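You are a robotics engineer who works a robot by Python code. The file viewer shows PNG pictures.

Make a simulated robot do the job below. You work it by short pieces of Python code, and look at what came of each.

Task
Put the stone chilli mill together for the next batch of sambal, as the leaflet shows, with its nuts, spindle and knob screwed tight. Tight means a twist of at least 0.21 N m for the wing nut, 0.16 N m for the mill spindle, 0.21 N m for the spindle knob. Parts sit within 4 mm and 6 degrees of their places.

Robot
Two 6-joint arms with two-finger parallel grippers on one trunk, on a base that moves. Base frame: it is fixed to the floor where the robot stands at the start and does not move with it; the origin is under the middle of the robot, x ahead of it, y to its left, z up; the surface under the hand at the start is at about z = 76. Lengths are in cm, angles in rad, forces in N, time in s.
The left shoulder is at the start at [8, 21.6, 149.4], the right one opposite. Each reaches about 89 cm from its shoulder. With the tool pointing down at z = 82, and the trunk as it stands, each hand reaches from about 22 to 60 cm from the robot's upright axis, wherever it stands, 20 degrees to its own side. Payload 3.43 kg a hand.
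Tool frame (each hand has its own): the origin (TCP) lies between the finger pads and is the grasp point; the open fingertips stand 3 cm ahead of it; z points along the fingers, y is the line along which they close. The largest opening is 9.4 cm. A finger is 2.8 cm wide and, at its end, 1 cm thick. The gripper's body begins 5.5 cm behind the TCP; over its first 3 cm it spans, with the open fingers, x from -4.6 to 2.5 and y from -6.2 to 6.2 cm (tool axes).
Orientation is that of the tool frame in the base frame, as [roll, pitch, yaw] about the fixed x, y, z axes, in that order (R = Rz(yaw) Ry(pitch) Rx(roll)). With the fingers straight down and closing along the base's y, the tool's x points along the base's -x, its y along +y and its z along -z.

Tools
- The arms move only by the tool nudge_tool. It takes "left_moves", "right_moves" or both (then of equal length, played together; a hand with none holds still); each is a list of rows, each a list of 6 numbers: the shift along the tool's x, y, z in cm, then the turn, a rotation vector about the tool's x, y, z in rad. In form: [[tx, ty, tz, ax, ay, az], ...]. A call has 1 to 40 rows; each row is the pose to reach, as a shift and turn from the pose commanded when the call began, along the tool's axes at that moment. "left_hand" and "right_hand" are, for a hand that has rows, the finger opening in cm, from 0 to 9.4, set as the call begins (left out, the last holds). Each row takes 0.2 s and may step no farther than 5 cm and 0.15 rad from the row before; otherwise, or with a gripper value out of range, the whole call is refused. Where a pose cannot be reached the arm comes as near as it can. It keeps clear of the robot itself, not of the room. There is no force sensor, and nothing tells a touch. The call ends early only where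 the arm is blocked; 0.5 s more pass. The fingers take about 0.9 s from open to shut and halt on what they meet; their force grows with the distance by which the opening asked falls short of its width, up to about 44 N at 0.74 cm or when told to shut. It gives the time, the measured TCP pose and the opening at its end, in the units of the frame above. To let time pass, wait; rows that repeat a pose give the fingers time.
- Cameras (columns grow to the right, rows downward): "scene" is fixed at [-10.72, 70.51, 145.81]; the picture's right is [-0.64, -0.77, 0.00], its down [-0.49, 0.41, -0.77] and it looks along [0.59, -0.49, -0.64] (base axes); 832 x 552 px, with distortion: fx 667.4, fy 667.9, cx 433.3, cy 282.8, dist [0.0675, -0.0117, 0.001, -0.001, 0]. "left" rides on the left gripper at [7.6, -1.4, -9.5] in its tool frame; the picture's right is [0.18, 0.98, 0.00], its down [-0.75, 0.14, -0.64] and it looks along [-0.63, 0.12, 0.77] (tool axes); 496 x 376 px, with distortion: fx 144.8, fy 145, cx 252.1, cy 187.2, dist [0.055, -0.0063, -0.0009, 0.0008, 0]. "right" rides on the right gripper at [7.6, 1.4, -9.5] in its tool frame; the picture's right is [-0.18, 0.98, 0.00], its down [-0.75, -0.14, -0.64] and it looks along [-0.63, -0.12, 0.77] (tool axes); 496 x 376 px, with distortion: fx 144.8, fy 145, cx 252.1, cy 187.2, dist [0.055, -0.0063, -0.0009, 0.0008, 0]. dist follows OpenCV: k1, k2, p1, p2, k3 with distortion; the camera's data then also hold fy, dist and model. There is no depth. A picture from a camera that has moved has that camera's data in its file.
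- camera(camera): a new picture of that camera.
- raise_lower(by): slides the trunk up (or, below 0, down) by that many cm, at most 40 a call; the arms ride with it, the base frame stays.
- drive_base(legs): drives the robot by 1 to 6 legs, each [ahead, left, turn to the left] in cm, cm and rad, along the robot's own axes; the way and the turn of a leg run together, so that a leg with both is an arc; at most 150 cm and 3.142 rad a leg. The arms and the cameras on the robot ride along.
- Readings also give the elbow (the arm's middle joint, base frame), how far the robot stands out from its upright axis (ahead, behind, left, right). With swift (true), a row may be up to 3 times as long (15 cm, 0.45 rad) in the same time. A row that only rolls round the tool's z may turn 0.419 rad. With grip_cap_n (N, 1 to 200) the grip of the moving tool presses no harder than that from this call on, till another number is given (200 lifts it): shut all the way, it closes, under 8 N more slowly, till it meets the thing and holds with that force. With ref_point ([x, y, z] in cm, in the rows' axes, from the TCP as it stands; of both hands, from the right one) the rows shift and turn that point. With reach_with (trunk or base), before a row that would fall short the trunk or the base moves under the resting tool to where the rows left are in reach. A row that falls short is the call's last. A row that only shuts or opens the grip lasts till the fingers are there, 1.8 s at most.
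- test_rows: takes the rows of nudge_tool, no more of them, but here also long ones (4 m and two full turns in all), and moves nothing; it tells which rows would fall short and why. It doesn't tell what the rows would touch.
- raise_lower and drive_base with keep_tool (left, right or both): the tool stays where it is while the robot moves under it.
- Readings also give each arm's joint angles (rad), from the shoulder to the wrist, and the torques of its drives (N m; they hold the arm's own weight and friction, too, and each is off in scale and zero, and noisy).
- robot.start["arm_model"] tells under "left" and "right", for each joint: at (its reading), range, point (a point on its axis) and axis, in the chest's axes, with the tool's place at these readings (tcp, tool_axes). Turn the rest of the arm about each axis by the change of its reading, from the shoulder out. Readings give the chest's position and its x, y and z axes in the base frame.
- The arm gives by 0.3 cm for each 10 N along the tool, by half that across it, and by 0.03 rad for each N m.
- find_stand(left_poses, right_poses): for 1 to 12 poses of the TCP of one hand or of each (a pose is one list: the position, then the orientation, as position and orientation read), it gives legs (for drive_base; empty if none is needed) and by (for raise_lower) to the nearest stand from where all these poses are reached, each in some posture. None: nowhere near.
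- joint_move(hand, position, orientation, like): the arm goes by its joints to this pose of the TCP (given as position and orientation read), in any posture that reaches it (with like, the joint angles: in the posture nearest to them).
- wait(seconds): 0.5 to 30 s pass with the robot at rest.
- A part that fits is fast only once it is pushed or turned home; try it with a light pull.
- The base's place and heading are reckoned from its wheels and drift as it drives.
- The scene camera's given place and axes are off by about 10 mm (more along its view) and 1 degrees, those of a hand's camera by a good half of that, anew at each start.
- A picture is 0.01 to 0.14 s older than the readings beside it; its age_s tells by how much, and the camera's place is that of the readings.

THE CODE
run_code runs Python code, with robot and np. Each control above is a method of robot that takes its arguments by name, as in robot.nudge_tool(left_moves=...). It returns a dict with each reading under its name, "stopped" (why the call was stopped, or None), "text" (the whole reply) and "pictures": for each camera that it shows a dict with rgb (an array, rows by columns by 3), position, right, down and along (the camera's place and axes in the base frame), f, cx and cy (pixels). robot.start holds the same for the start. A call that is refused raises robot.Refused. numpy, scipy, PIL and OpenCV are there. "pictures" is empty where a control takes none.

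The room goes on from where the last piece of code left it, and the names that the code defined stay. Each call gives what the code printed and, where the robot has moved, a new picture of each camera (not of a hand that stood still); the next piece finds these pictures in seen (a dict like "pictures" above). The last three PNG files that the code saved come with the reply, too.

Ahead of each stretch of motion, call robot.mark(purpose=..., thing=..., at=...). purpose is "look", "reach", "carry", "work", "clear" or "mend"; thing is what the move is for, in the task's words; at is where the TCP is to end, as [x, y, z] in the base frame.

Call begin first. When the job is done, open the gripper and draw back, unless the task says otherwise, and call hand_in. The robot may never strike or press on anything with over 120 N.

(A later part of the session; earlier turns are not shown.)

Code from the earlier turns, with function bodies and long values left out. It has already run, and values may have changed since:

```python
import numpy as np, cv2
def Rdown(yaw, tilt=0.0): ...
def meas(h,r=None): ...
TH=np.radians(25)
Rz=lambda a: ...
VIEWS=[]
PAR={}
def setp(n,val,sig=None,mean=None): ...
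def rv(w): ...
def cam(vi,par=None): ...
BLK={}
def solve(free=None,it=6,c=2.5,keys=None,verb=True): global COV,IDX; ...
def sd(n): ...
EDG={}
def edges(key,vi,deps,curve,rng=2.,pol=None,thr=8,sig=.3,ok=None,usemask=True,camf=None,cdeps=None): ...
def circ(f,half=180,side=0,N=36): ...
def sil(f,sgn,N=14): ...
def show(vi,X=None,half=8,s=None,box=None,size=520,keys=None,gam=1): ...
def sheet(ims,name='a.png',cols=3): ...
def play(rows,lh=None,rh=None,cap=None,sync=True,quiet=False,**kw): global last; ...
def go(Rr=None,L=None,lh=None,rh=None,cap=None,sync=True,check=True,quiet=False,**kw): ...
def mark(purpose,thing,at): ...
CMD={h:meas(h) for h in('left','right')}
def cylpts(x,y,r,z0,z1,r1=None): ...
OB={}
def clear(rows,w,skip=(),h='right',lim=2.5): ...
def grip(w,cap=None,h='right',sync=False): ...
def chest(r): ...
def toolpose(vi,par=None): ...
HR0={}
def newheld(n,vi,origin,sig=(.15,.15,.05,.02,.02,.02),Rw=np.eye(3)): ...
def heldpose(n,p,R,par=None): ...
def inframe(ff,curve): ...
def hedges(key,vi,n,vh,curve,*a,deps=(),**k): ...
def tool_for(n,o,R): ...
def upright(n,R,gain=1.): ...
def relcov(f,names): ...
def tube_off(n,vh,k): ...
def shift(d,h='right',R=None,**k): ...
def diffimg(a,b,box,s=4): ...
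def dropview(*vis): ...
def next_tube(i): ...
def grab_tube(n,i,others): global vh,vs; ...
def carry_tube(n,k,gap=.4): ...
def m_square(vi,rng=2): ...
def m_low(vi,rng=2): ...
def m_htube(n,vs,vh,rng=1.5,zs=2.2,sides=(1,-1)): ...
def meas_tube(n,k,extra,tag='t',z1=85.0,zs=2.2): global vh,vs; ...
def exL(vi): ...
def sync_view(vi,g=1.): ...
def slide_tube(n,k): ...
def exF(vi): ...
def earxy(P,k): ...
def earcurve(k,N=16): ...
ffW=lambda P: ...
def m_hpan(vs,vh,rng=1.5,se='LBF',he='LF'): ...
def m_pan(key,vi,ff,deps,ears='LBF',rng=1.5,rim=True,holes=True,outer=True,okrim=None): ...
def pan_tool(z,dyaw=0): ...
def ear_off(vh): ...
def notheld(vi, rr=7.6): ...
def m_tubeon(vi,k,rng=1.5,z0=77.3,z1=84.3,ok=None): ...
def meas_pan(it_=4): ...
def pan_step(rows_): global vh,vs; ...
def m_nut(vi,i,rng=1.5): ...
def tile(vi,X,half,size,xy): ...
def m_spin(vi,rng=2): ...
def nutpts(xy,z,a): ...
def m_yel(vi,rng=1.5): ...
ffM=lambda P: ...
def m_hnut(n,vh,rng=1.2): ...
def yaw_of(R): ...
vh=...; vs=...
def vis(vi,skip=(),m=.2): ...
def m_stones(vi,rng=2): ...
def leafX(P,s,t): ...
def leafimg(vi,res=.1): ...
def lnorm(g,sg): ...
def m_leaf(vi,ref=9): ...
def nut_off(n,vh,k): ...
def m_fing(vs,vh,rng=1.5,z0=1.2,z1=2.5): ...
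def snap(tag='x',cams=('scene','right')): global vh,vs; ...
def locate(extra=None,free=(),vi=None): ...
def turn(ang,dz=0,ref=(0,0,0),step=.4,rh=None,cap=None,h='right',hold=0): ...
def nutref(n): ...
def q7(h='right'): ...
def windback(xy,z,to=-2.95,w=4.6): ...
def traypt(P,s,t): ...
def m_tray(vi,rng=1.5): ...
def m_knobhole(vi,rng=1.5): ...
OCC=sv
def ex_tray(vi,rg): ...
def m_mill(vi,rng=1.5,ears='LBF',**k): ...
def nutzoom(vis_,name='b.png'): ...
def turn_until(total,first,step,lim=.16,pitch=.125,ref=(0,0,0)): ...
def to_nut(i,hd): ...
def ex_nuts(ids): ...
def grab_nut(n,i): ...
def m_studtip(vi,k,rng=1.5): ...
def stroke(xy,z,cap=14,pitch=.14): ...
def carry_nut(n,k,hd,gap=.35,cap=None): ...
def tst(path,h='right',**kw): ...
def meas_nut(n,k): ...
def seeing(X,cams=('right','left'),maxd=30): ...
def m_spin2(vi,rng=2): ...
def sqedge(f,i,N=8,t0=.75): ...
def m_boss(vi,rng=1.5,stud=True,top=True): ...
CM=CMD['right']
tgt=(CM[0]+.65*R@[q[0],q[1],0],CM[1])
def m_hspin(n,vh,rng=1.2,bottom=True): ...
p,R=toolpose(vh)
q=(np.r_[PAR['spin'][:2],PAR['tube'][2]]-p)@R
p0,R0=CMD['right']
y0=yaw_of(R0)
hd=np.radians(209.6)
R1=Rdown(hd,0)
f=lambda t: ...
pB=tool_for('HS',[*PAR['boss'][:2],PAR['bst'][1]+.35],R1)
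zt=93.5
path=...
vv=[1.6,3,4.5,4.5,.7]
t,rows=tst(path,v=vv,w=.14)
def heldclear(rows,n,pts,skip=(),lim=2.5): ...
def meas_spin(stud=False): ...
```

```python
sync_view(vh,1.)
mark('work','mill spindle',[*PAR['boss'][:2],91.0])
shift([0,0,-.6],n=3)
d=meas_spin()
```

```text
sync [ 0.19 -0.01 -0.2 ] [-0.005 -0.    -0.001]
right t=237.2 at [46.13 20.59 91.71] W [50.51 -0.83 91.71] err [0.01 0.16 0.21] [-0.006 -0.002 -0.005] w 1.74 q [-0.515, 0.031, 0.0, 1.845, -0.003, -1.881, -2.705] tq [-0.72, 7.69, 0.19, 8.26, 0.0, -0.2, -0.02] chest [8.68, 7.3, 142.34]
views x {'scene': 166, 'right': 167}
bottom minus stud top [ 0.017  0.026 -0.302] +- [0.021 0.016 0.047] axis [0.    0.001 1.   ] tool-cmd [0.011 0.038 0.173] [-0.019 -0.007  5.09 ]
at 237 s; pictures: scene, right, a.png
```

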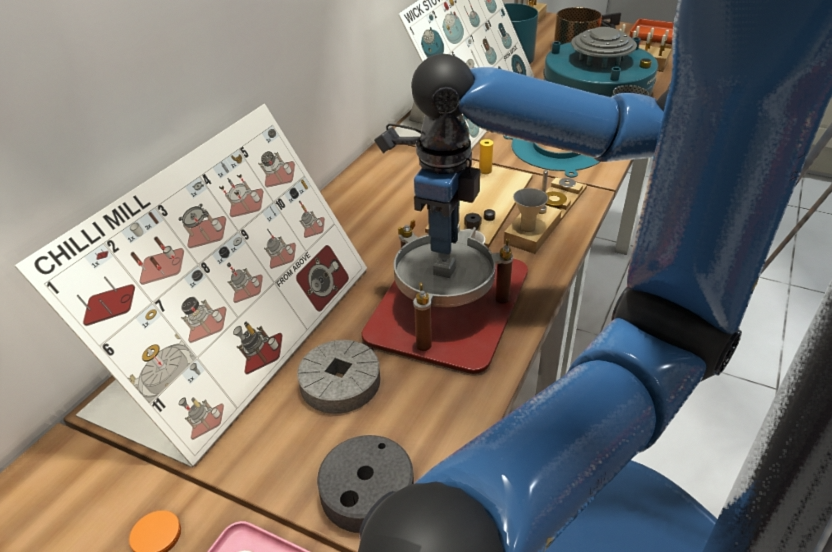

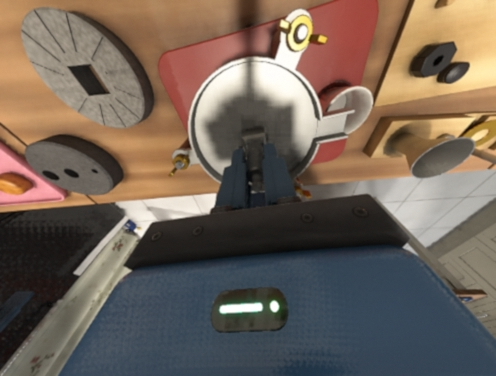

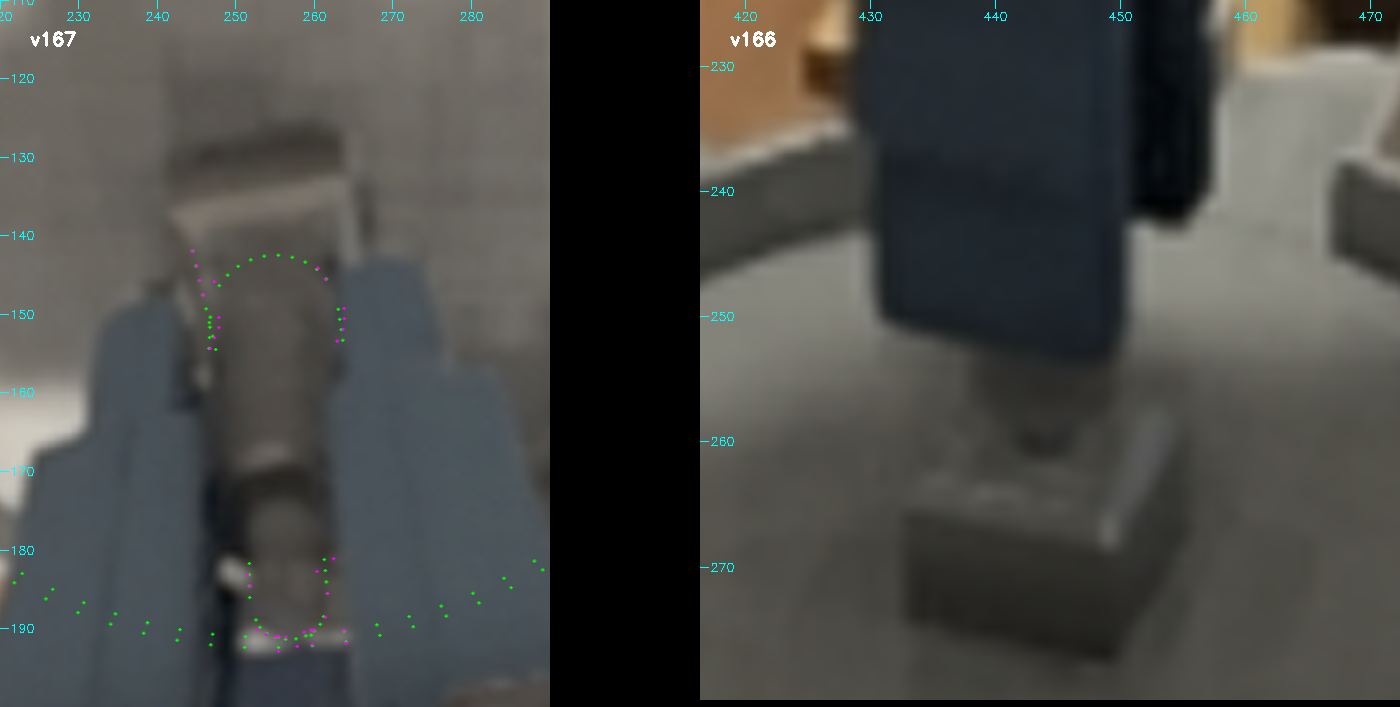

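```python
shift([-.01,-.02,-.5],n=2)
d=meas_spin()
```

```text
right t=237.8 at [46.04 20.49 91.2 ] W [50.39 -0.89 91.2 ] err [-0.07  0.08  0.2 ] [-0.001  0.001 -0.004] w 1.74 q [-0.513, 0.028, 0.0, 1.834, -0.002, -1.868, -2.705] tq [-1.31, 6.5, 0.27, 6.48, -0.21, -0.6, 0.03] chest [8.7, 7.26, 142.34]
views x {'scene': 168, 'right': 169}
bottom minus stud top [ 0.047  0.021 -0.654] +- [0.021 0.016 0.047] axis [0.001 0.002 1.   ] tool-cmd [0.056 0.057 0.317] [-0.026 -0.     5.086]
at 238 s; pictures: scene, right, a.png
```

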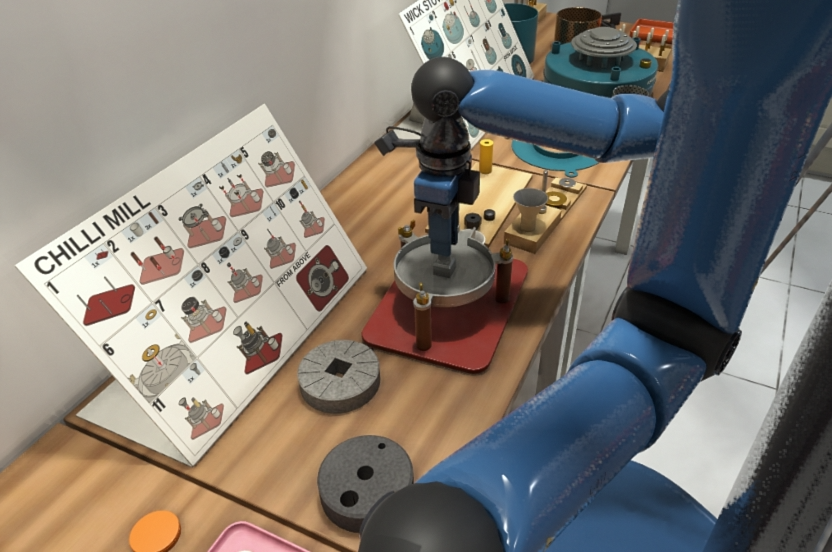

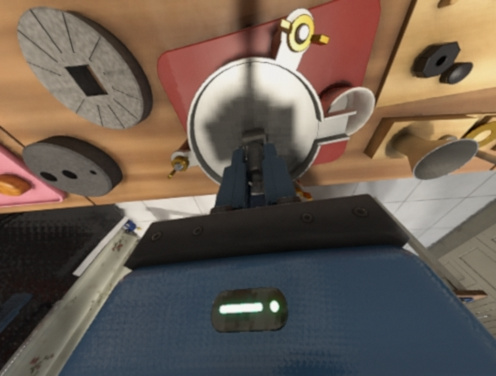

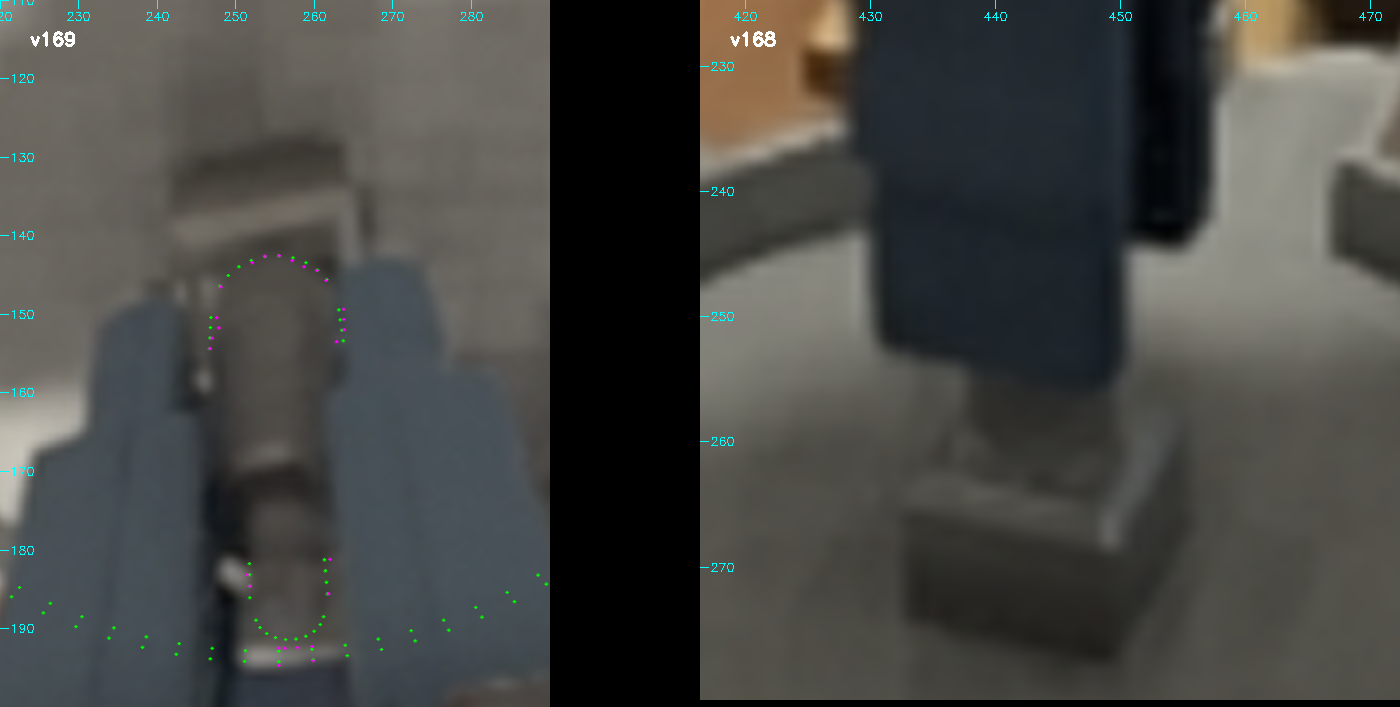

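```python
r=turn(2.95-q7(),.04,ref=nutref('HS'),rh=0,cap=25)
XY=CMD['right'][0][:2].copy(); print(CMD['right'][0])
d=meas_spin()
```

```text
right t=241.4 at [45.99 20.42 91.26] W [50.31 -0.93 91.26] err [-0.11  0.    0.3 ] [ 0.002  0.001 -0.004] w 1.74 q [-0.511, 0.028, 0.0, 1.831, 0.0, -1.862, 2.948] tq [-1.1, 8.02, 0.2, 7.99, -0.01, 0.45, 0.01] chest [8.57, 7.28, 142.29]
[46.102 20.42  90.965]
views x {'scene': 170, 'right': 171}
bottom minus stud top [ 0.056  0.013 -0.858] +- [0.016 0.02  0.049] axis [0.005 0.002 1.   ] tool-cmd [0.074 0.046 0.153] [-0.03  -0.001  5.087]
at 241 s; pictures: scene, right, a.png
```

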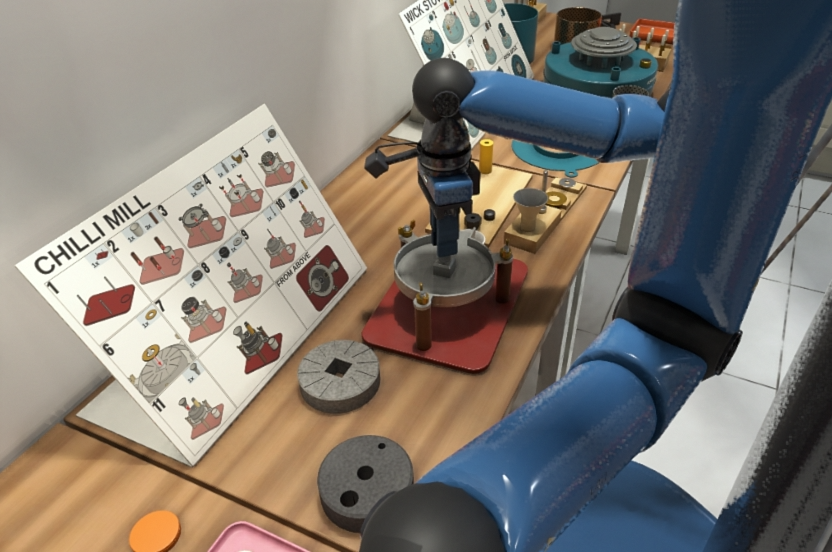

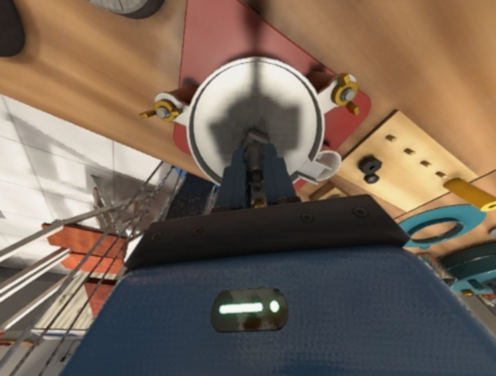

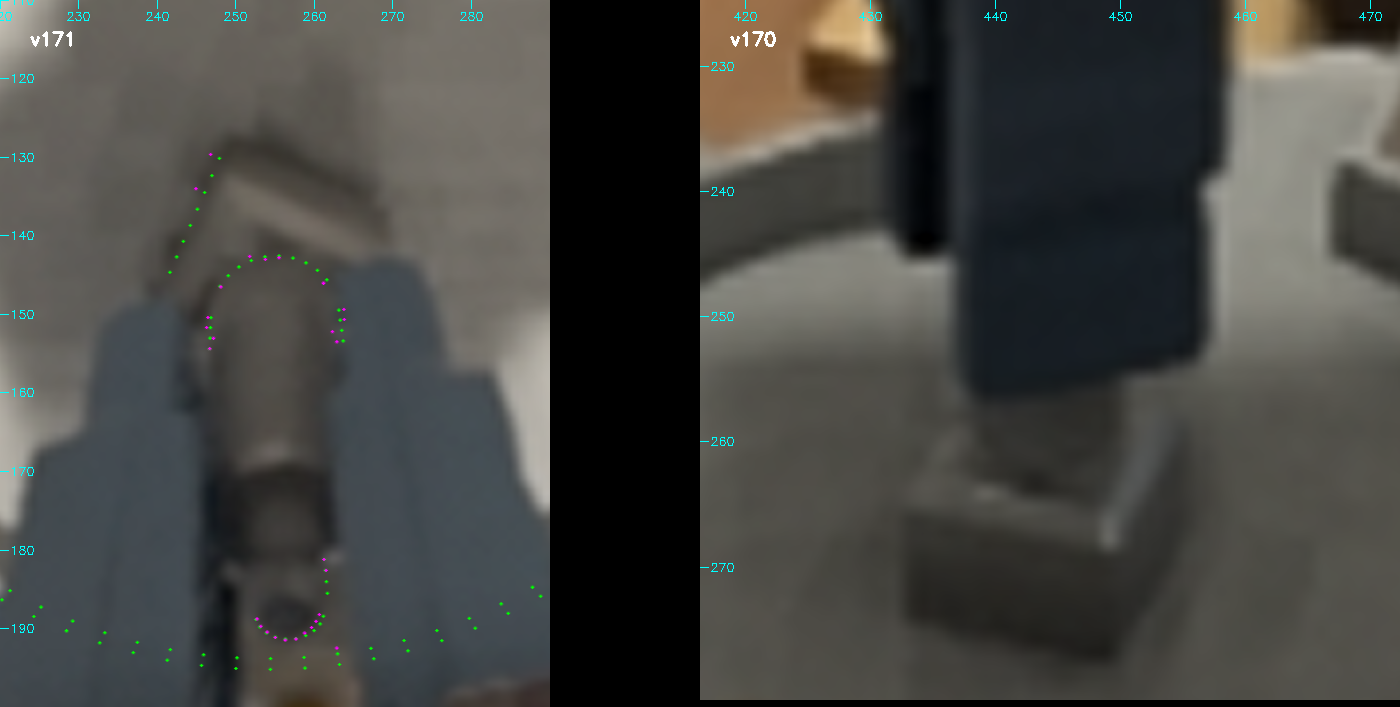

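```python
XY=XY-[.03,.02]
windback(XY,90.85,w=3.0); grip(0,cap=25); r=turn(2.95-q7(),.13)
if r['right_joint torques'][6]<.15:
    windback(XY,90.72,w=3.0); grip(0,cap=35)
    done=turn_until(5.9,3.9,1.0,lim=.15,pitch=.13)
d=meas_spin()
```

```text
right t=242.1 at [46.21 20.61 91.13] W [50.59 -0.85 91.13] err [0.11 0.19 0.17] [-0.001 -0.    -0.005] w 3.03 q [-0.511, 0.03, 0.0, 1.829, 0.0, -1.861, 2.95] tq [-0.76, 7.23, 0.21, 7.96, 0.0, -0.24, -0.1] chest [8.63, 7.36, 142.37]
right t=245.7 at [46.1  20.6  90.83] W [50.49 -0.81 90.83] err [ 0.03  0.2  -0.02] [-0.001  0.003  0.003] w 3.03 q [-0.515, 0.028, 0.0, 1.822, 0.0, -1.854, -2.955] tq [-1.06, 6.94, 0.32, 7.77, 0.0, -0.12, -0.02] chest [8.63, 7.35, 142.37]
right t=246.8 at [46.03 20.5  90.85] W [50.38 -0.87 90.85] err [-0.04  0.1   0.  ] [-0.003 -0.002 -0.006] w 1.73 q [-0.513, 0.028, 0.0, 1.82, -0.002, -1.854, -2.948] tq [-2.5, 7.84, 0.28, 8.64, 0.63, -0.41, 0.05] chest [8.63, 7.3, 142.36]
right t=250.4 at [46.04 20.56 90.8 ] W [50.42 -0.82 90.8 ] err [-0.03  0.16  0.08] [ 0.002  0.004 -0.004] w 1.73 q [-0.515, 0.026, 0.0, 1.82, 0.0, -1.847, 2.951] tq [-2.22, 8.69, 0.25, 11.25, 0.37, 0.16, 0.0] chest [8.67, 7.3, 142.36]
right t=251.4 at [46.08 20.71 91.  ] W [50.52 -0.7  91.  ] err [0.01 0.31 0.28] [ 0.002  0.004 -0.004] w 3.02 q [-0.517, 0.026, 0.0, 1.826, 0.0, -1.852, 2.955] tq [-0.73, 7.19, 0.34, 7.82, 0.05, -0.26, -0.08] chest [8.63, 7.35, 142.28]
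right t=255.0 at [45.99 20.6  90.64] W [50.39 -0.77 90.64] err [-0.08  0.2  -0.08] [-0.001 -0.002  0.004] w 3.02 q [-0.517, 0.026, 0.0, 1.819, -0.002, -1.847, -2.96] tq [-0.97, 7.34, 0.19, 7.84, -0.01, -0.19, -0.01] chest [8.59, 7.34, 142.28]
right t=256.1 at [46.04 20.43 90.82] W [50.36 -0.94 90.82] err [-0.03  0.03  0.1 ] [-0.002 -0.002 -0.003] w 1.73 q [-0.515, 0.026, 0.0, 1.82, -0.003, -1.848, -2.955] tq [-1.89, 6.83, 0.21, 8.23, 1.06, 0.16, -0.08] chest [8.73, 7.15, 142.33]
right t=258.7 at [46.01 20.39 90.8 ] W [50.32 -0.97 90.8 ] err [-0.06 -0.01  0.16] [-0.     0.002 -0.002] w 1.73 q [-0.513, 0.024, 0.0, 1.82, 0.002, -1.847, 0.941] tq [-0.77, 8.46, 0.19, 8.54, -0.06, 0.8, -0.01] chest [8.57, 7.28, 142.37]
right t=259.6 at [46.04 20.57 90.6 ] W [50.42 -0.81 90.6 ] err [-0.03  0.17 -0.02] [ 0.003  0.002 -0.007] w 1.73 q [-0.513, 0.024, 0.0, 1.819, 0.002, -1.845, 1.946] tq [-0.15, 8.39, 0.36, 10.1, -0.44, 0.89, -0.03] chest [8.63, 7.25, 142.43]
right t=261.1 at [46.08 20.58 90.71] W [50.46 -0.82 90.71] err [0.01 0.18 0.11] [ 0.003 -0.001 -0.002] w 1.73 q [-0.513, 0.024, 0.0, 1.82, 0.0, -1.843, 2.943] tq [-2.68, 8.67, 0.26, 11.12, 0.78, -0.17, 0.03] chest [8.67, 7.28, 142.43]
turned 5.9
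views x {'scene': 172, 'right': 173}
bottom minus stud top [ 0.076  0.098 -1.363] +- [0.015 0.019 0.048] axis [ 0.003 -0.002  1.   ] tool-cmd [0.115 0.132 0.019] [-0.025 -0.002  5.09 ]
at 261 s; pictures: scene, right, a.png
```

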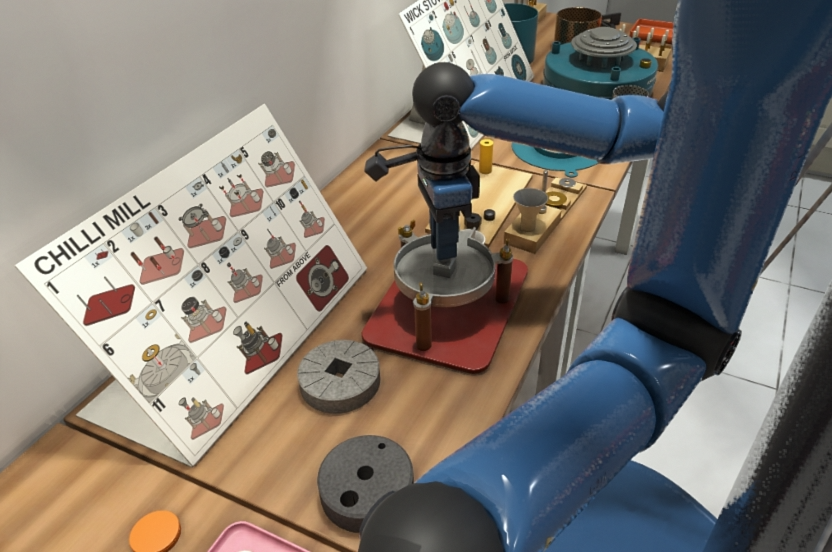

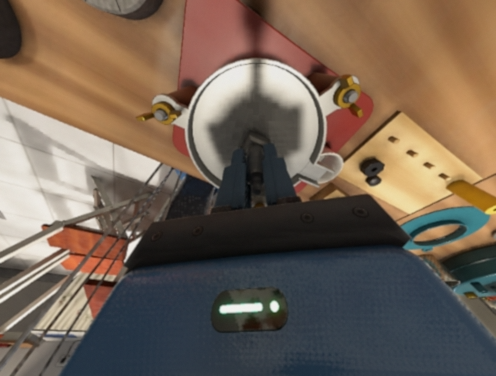

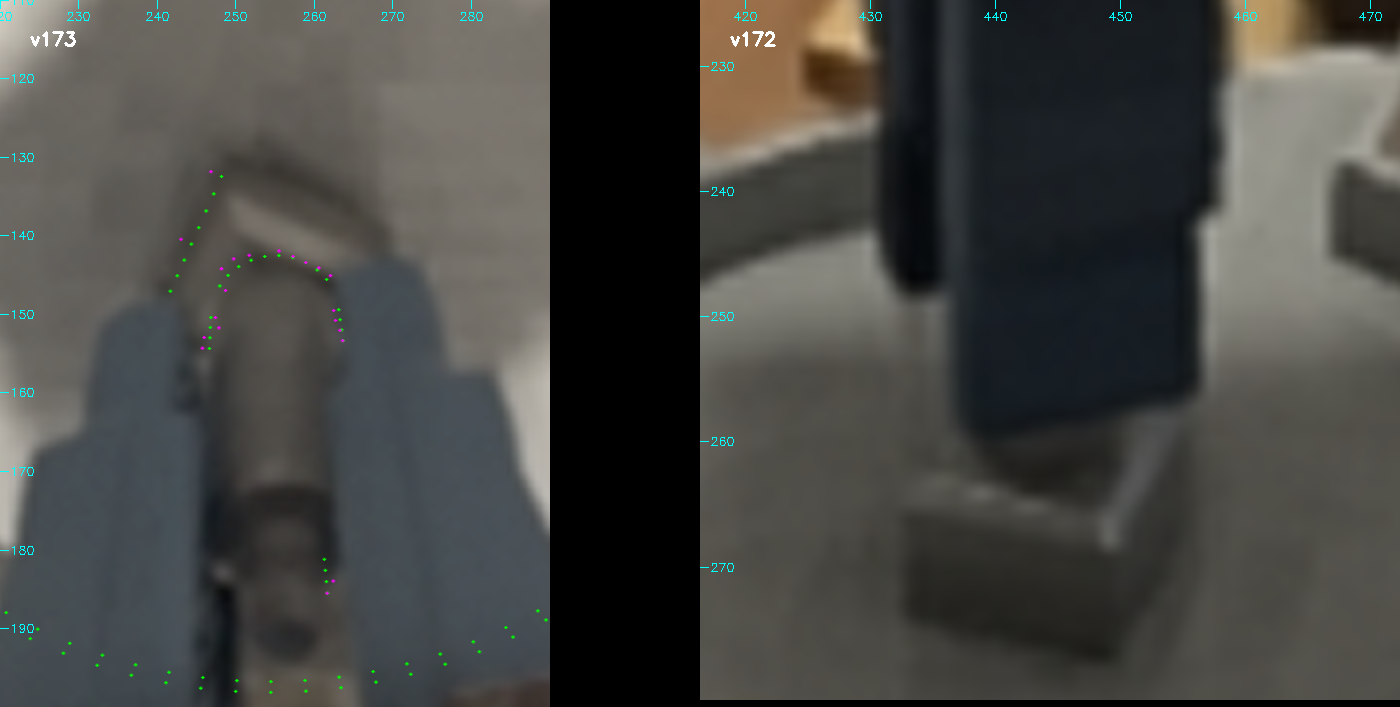

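```python
windback(XY,90.6,w=3.0); grip(0,cap=35)
done=turn_until(5.9,1.5,1.0,lim=.13,pitch=.15)
```

```text
right t=262.5 at [46.09 20.63 90.88] W [50.49 -0.78 90.88] err [0.02 0.23 0.28] [ 0.003 -0.001 -0.002] w 3.05 q [-0.515, 0.028, 0.0, 1.82, 0.0, -1.848, 2.943] tq [-0.83, 7.22, 0.1, 8.09, 0.01, -0.2, -0.02] chest [8.64, 7.3, 142.43]
right t=266.2 at [45.98 20.64 90.77] W [50.39 -0.73 90.77] err [-0.09  0.24  0.17] [-0.002 -0.002  0.002] w 3.05 q [-0.517, 0.026, 0.0, 1.817, -0.003, -1.845, -2.953] tq [-0.78, 7.43, 0.25, 8.45, 0.01, -0.31, -0.02] chest [8.64, 7.29, 142.43]
right t=267.2 at [46.08 20.48 90.8 ] W [50.42 -0.91 90.8 ] err [0.01 0.08 0.2 ] [-0.002 -0.    -0.004] w 1.72 q [-0.513, 0.024, 0.0, 1.819, -0.003, -1.845, -2.95] tq [-3.03, 7.91, 0.24, 8.54, 0.98, -0.02, 0.05] chest [8.72, 7.28, 142.34]
right t=268.6 at [46.03 20.49 90.67] W [50.38 -0.88 90.67] err [-0.04  0.09  0.11] [ 0.003  0.004 -0.002] w 1.73 q [-0.511, 0.023, 0.0, 1.819, 0.002, -1.843, -1.454] tq [-0.13, 8.06, 0.13, 9.71, -0.15, 0.35, 0.24] chest [8.7, 7.32, 142.41]
turned 1.5
at 269 s; pictures: scene, right
```

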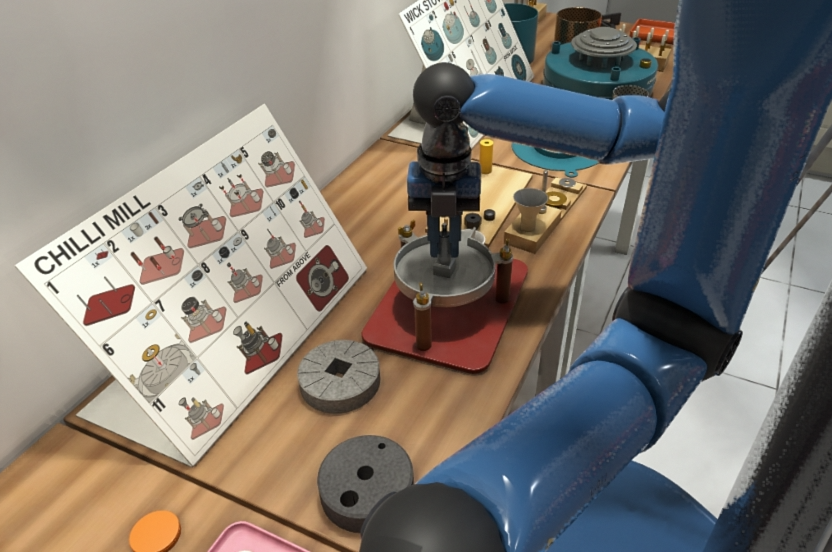

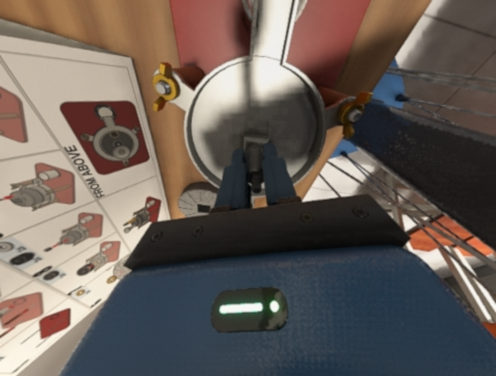

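```python
r=turn(.3)
snap(); locate(lambda vi,rg:m_boss(vi,rg,stud=False))
```

```text
right t=269.2 at [46.04 20.5  90.68] W [50.39 -0.88 90.68] err [-0.03  0.1   0.12] [0.004 0.002 0.004] w 1.73 q [-0.511, 0.023, 0.0, 1.82, 0.003, -1.843, -1.157] tq [-0.3, 7.43, 0.22, 9.35, -0.04, 0.1, 0.26] chest [8.64, 7.32, 142.38]
views x {'scene': 174, 'right': 175}
at 269 s; pictures: scene, right
```

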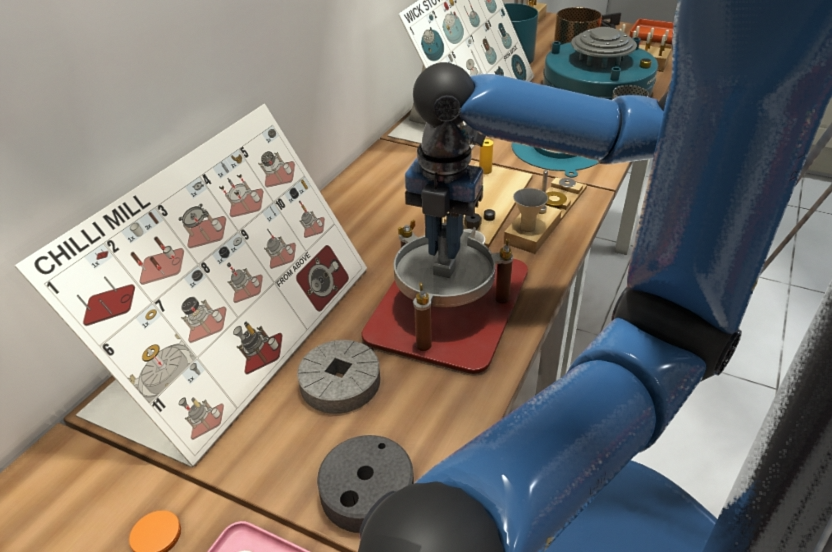

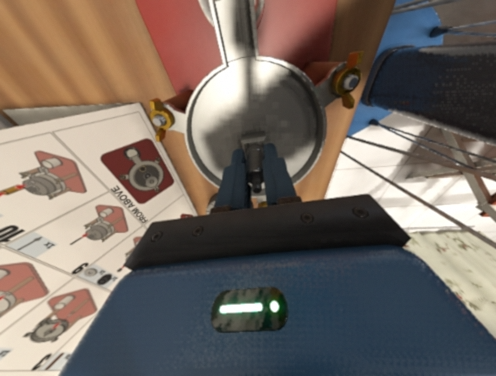

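```python
r=turn(.2)
snap(); locate(lambda vi,rg:m_boss(vi,rg,stud=False))
print(CMD['left'],meas('left'),TH)
```

```text
right t=269.8 at [46.03 20.54 90.69] W [50.4  -0.84 90.69] err [-0.04  0.14  0.13] [-0.002 -0.005  0.007] w 1.75 q [-0.518, 0.024, 0.0, 1.819, -0.005, -1.845, -0.958] tq [-2.02, 7.51, 0.27, 7.71, 0.48, -0.04, 0.33] chest [8.64, 7.3, 142.39]
views x {'scene': 176, 'right': 177}
(array([ 2.106, 59.23 , 91.889]), array([[ 0.066, -0.998,  0.001],
       [-0.998, -0.066,  0.002],
       [-0.002, -0.001, -1.   ]])) (array([ 2.12, 59.24, 91.85]), array([[ 0.066, -0.998,  0.   ],
       [-0.998, -0.066,  0.003],
       [-0.003, -0.001, -1.   ]])) 0.4363323129985824
at 270 s; pictures: scene, right
```

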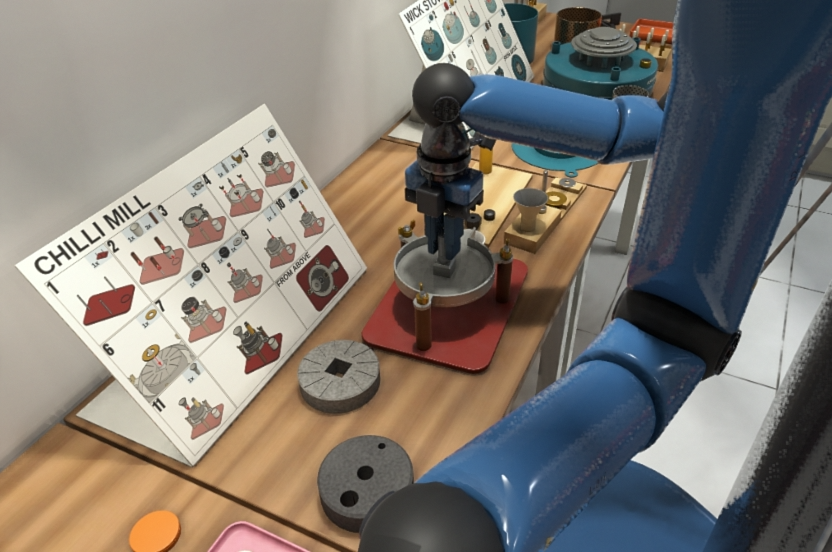

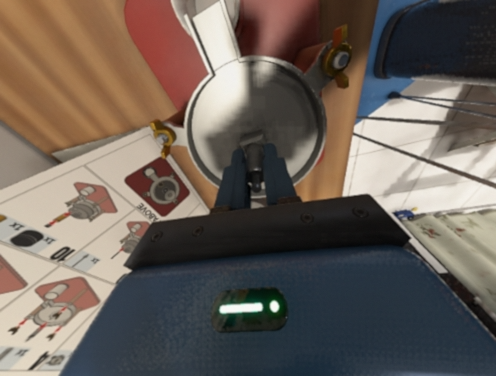

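```python
for k in [k for k in BLK if k[0]=='e' and k[1].startswith('upp')]: BLK.pop(k); EDG.pop((k[1],k[2]),None)
print([ (k,b[0]) for k,b in BLK.items() if 'upp' in b[0]][:5])
setp('upp',[28.5,47.63,79.25,5.47],[1,1,1,.3])
UV=seeing([28.5,47.63,79.25],maxd=45); print(UV); LV=seeing([44.5,40.67,78.6],maxd=32); print(LV)
sheet([show(v,[28.5,47.63,78.5],half=8,size=460,keys=['zz']) for v in (145,151,163,169,155,176)+tuple(v for v,d in UV if VIEWS[v]['cam']=='left')[:2]],'a.png',4)
sheet([show(v,[44.5,40.67,78],half=8,size=460,keys=['low','sq']) for v in (145,151,163,169,157,176)+tuple(v for v,d in LV if VIEWS[v]['cam']=='left')[:2]],'b.png',4)
```

```text
[]
[(1, 38.2), (4, 33.0), (7, 24.0), (127, 44.9), (145, 35.3), (147, 34.9), (149, 34.5), (151, 34.1), (163, 41.3), (165, 41.1), (167, 40.9), (169, 40.7)]
[(7, 31.4), (37, 31.2), (41, 31.1), (43, 30.6), (63, 31.3), (65, 31.0), (67, 30.7), (69, 29.5), (89, 29.5), (91, 31.6), (93, 31.5), (95, 29.5), (97, 31.5), (99, 31.9), (101, 29.4), (103, 31.3), (105, 31.3), (145, 25.6), (147, 25.2), (149, 24.6), (151, 24.0), (157, 27.2), (163, 30.2), (165, 30.1), (167, 29.8), (169, 29.5)]
at 270 s; pictures: a.png, b.png
```

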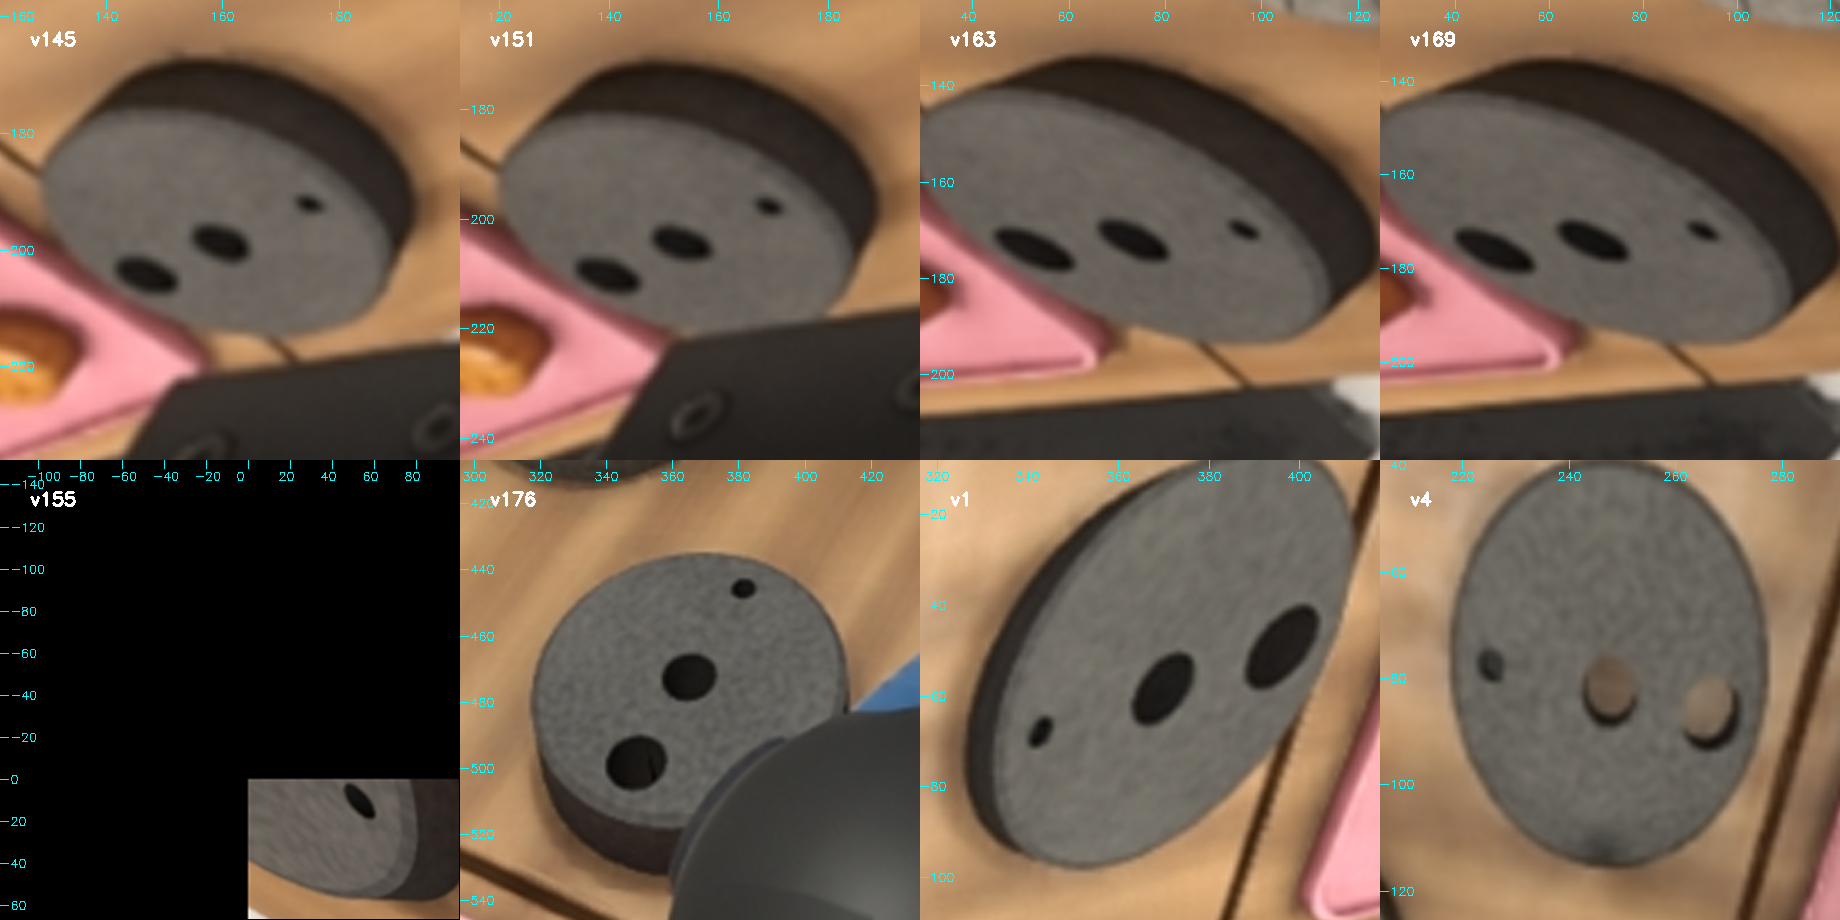

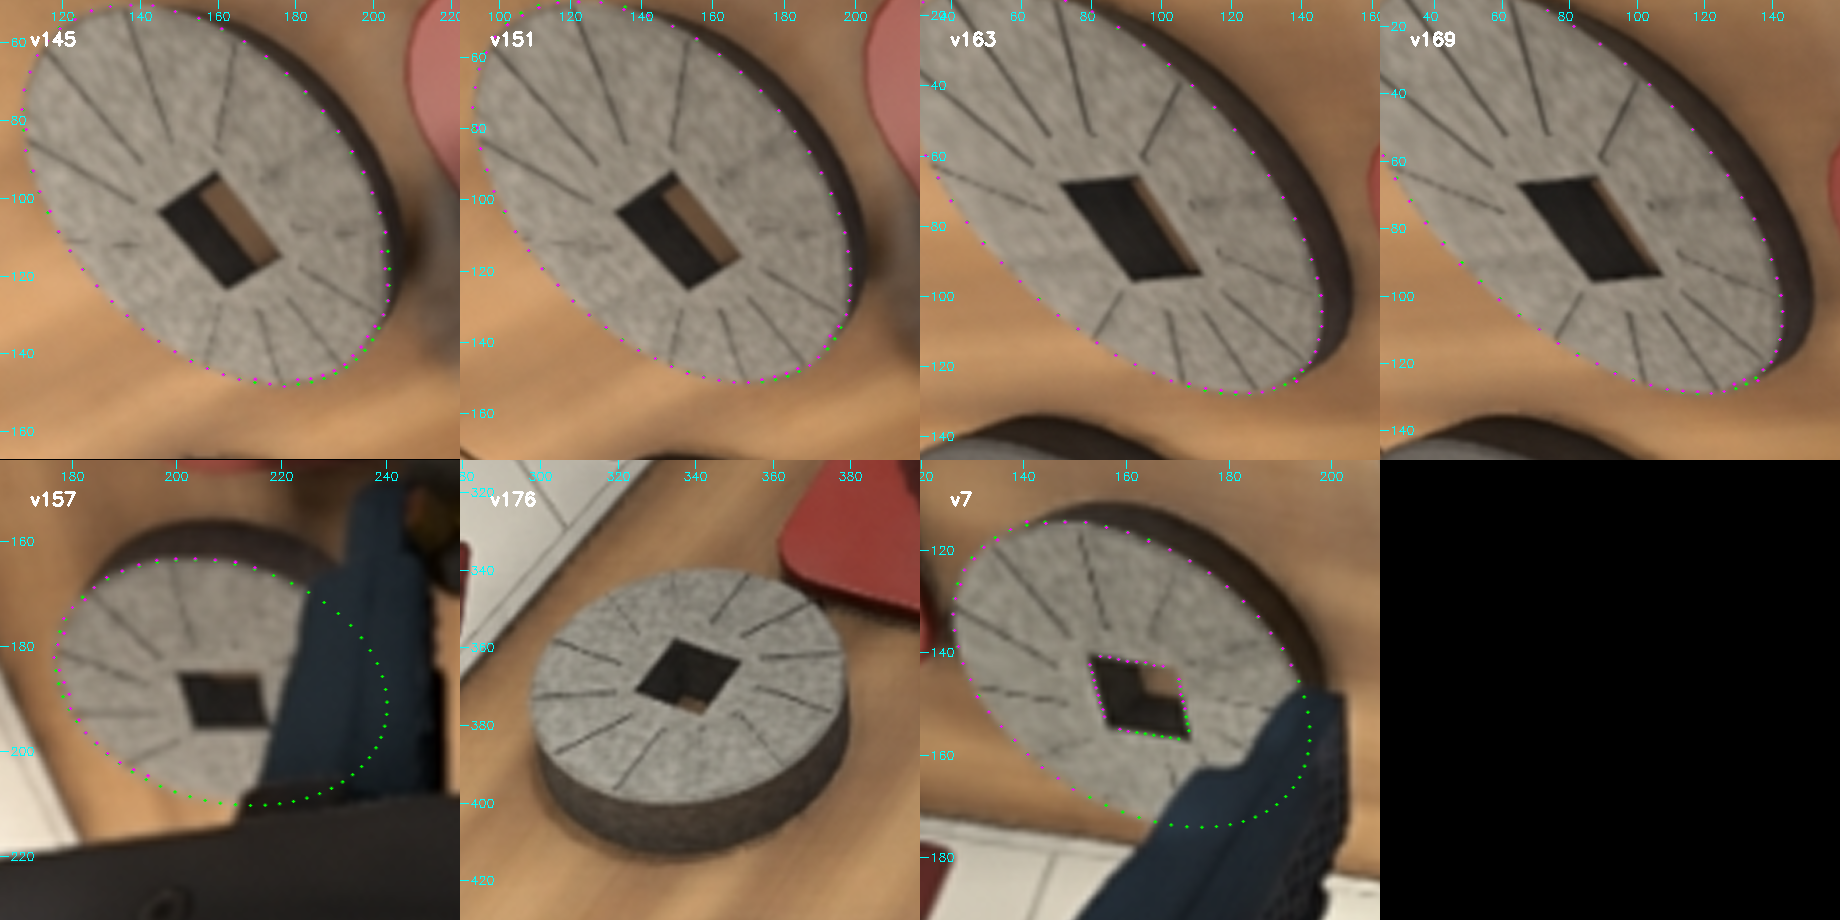

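```python
def fr(n): return lambda P:(P[n][:3],rv(np.r_[P[n][3:5],0])@Rz(P[n][5]))
setp('LS',[5.475,2.9,1.36],[.3,.5,.2]); setp('US',[5.47,3.3,3.55,.97,3.6,1.02,4.0,.43],[.3,.5,.5,.2,.5,.2,.5,.1])
setp('L0',[44.51,40.67,PAR['table'][0],0,0,np.radians(25)],[1,1,.03,1e-4,1e-4,.3])
setp('U0',[28.5,47.63,PAR['table'][0],0,0,np.radians(26)],[1,1,.03,1e-4,1e-4,.3])
def m_L(vi,n,rng=2,ok=None,base=True,hole=True,thr=6):
    F=fr(n); e=lambda k,c,**kw:edges(n+k,vi,[n,'LS'],inframe(F,c),rng,ok=ok,thr=thr,**kw)
    e('t',circ(lambda P:(0,0,P['LS'][1],P['LS'][0]),N=60))
    cp=F(PAR)[1].T@(cam(vi)['position']-F(PAR)[0]); d=np.hypot(*cp[:2])
    if base and d>11: e('b',circ(lambda P:(0,0,0.03,P['LS'][0]),np.degrees(np.arccos(5.5/d))-22,0,16),pol=(1,1,1))
    if hole:
        for i in range(4): e('h%d'%i,sqedge(lambda P:(0,0,0,P['LS'][2],P['LS'][1]),i),pol=(1,1,1))
def m_U(vi,n,rng=2,ok=None,base=True,thr=6,holes='cfp'):
    F=fr(n); e=lambda k,c,**kw:edges(n+k,vi,[n,'US'],inframe(F,c),rng,ok=ok,thr=thr,**kw)
    cp=F(PAR)[1].T@(cam(vi)['position']-F(PAR)[0]); d=np.hypot(*cp[:2])
    if d>11: e('n',circ(lambda P:(0,0,P['US'][1],P['US'][0]),np.degrees(np.arccos(5.5/d))-22,0,16),pol=(-1,-1,-1))
    if (d+5.5)/(cp[2]-3.4)<1.05: e('t',circ(lambda P:(0,0,P['US'][1],P['US'][0]),90,180,24))
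    else: e('t',circ(lambda P:(0,0,P['US'][2],P['US'][0]-(P['US'][2]-P['US'][1])),50,180,16))
    if base and d>11: e('b',circ(lambda P:(0,0,0.03,P['US'][0]),np.degrees(np.arccos(5.5/d))-22,0,16),pol=(1,1,1))
    if 'c' in holes: e('c',circ(lambda P:(0,0,P['US'][2],P['US'][3]),N=20),pol=(1,1,1))
    if 'f' in holes: e('f',circ(lambda P:(0,P['US'][4],P['US'][2],P['US'][5]),N=20),pol=(1,1,1))
    if 'p' in holes: e('p',circ(lambda P:(0,-P['US'][6],P['US'][2],P['US'][7]),N=12),pol=(1,1,1))
for k in [k for k in BLK if k[0]=='e' and (k[1].startswith('low_t') or k[1].startswith('sq'))]: BLK.pop(k); EDG.pop((k[1],k[2]),None)
LVs=[7,37,41,43,63,65,67,69,89,91,93,95,97,99,101,103,105,145,147,149,151,157,163,165,167,169,176]
LVs=[v for v in LVs if VIEWS[v]['cam']=='scene' or any(k[0]=='e' and k[2]==v for k in BLK)]
UVs=[1,4,7,145,147,149,151,163,165,167,169,176]
okU=lambda v:(lambda X,uv:~((uv[:,0]>358)&(uv[:,1]>478))) if v==176 else vis(v,['upp'])
for it in range(5):
    rg=3 if it<2 else 1.5
    for v in LVs: m_L(v,'L0',rg,ok=vis(v,['low']))
    for v in UVs: m_U(v,'U0',rg,ok=okU(v),holes='cfp' if v not in(4,7) else 'p')
    solve(['L0','LS','U0','US']+(['v%d'%v for v in set(LVs+UVs) if v!=176] if it>1 else []),it=2,verb=it==4)
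for n in('L0','LS','U0','US'): print(n,PAR[n],sd(n))
sheet([show(v,[28.5,47.63,78.5],half=9,size=460,keys=['U0']) for v in (145,169,176,4)]+[show(v,[44.5,40.67,78],half=9,size=460,keys=['L0']) for v in (145,169,176,7)],'a.png',4)
```

```text
rms 0.5 N 4670
L0 [44.519 40.661 75.648 -0.    -0.     0.435] [0.005 0.006 0.014 0.    0.    0.003]
LS [5.353 3.031 1.363] [0.005 0.014 0.002]
U0 [28.521 47.593 75.886  0.    -0.     0.445] [0.007 0.006 0.013 0.    0.    0.002]
US [5.471 2.985 3.316 0.903 3.587 0.975 3.992 0.403] [0.005 0.013 0.013 0.007 0.013 0.007 0.012 0.007]
at 270 s; pictures: a.png
```

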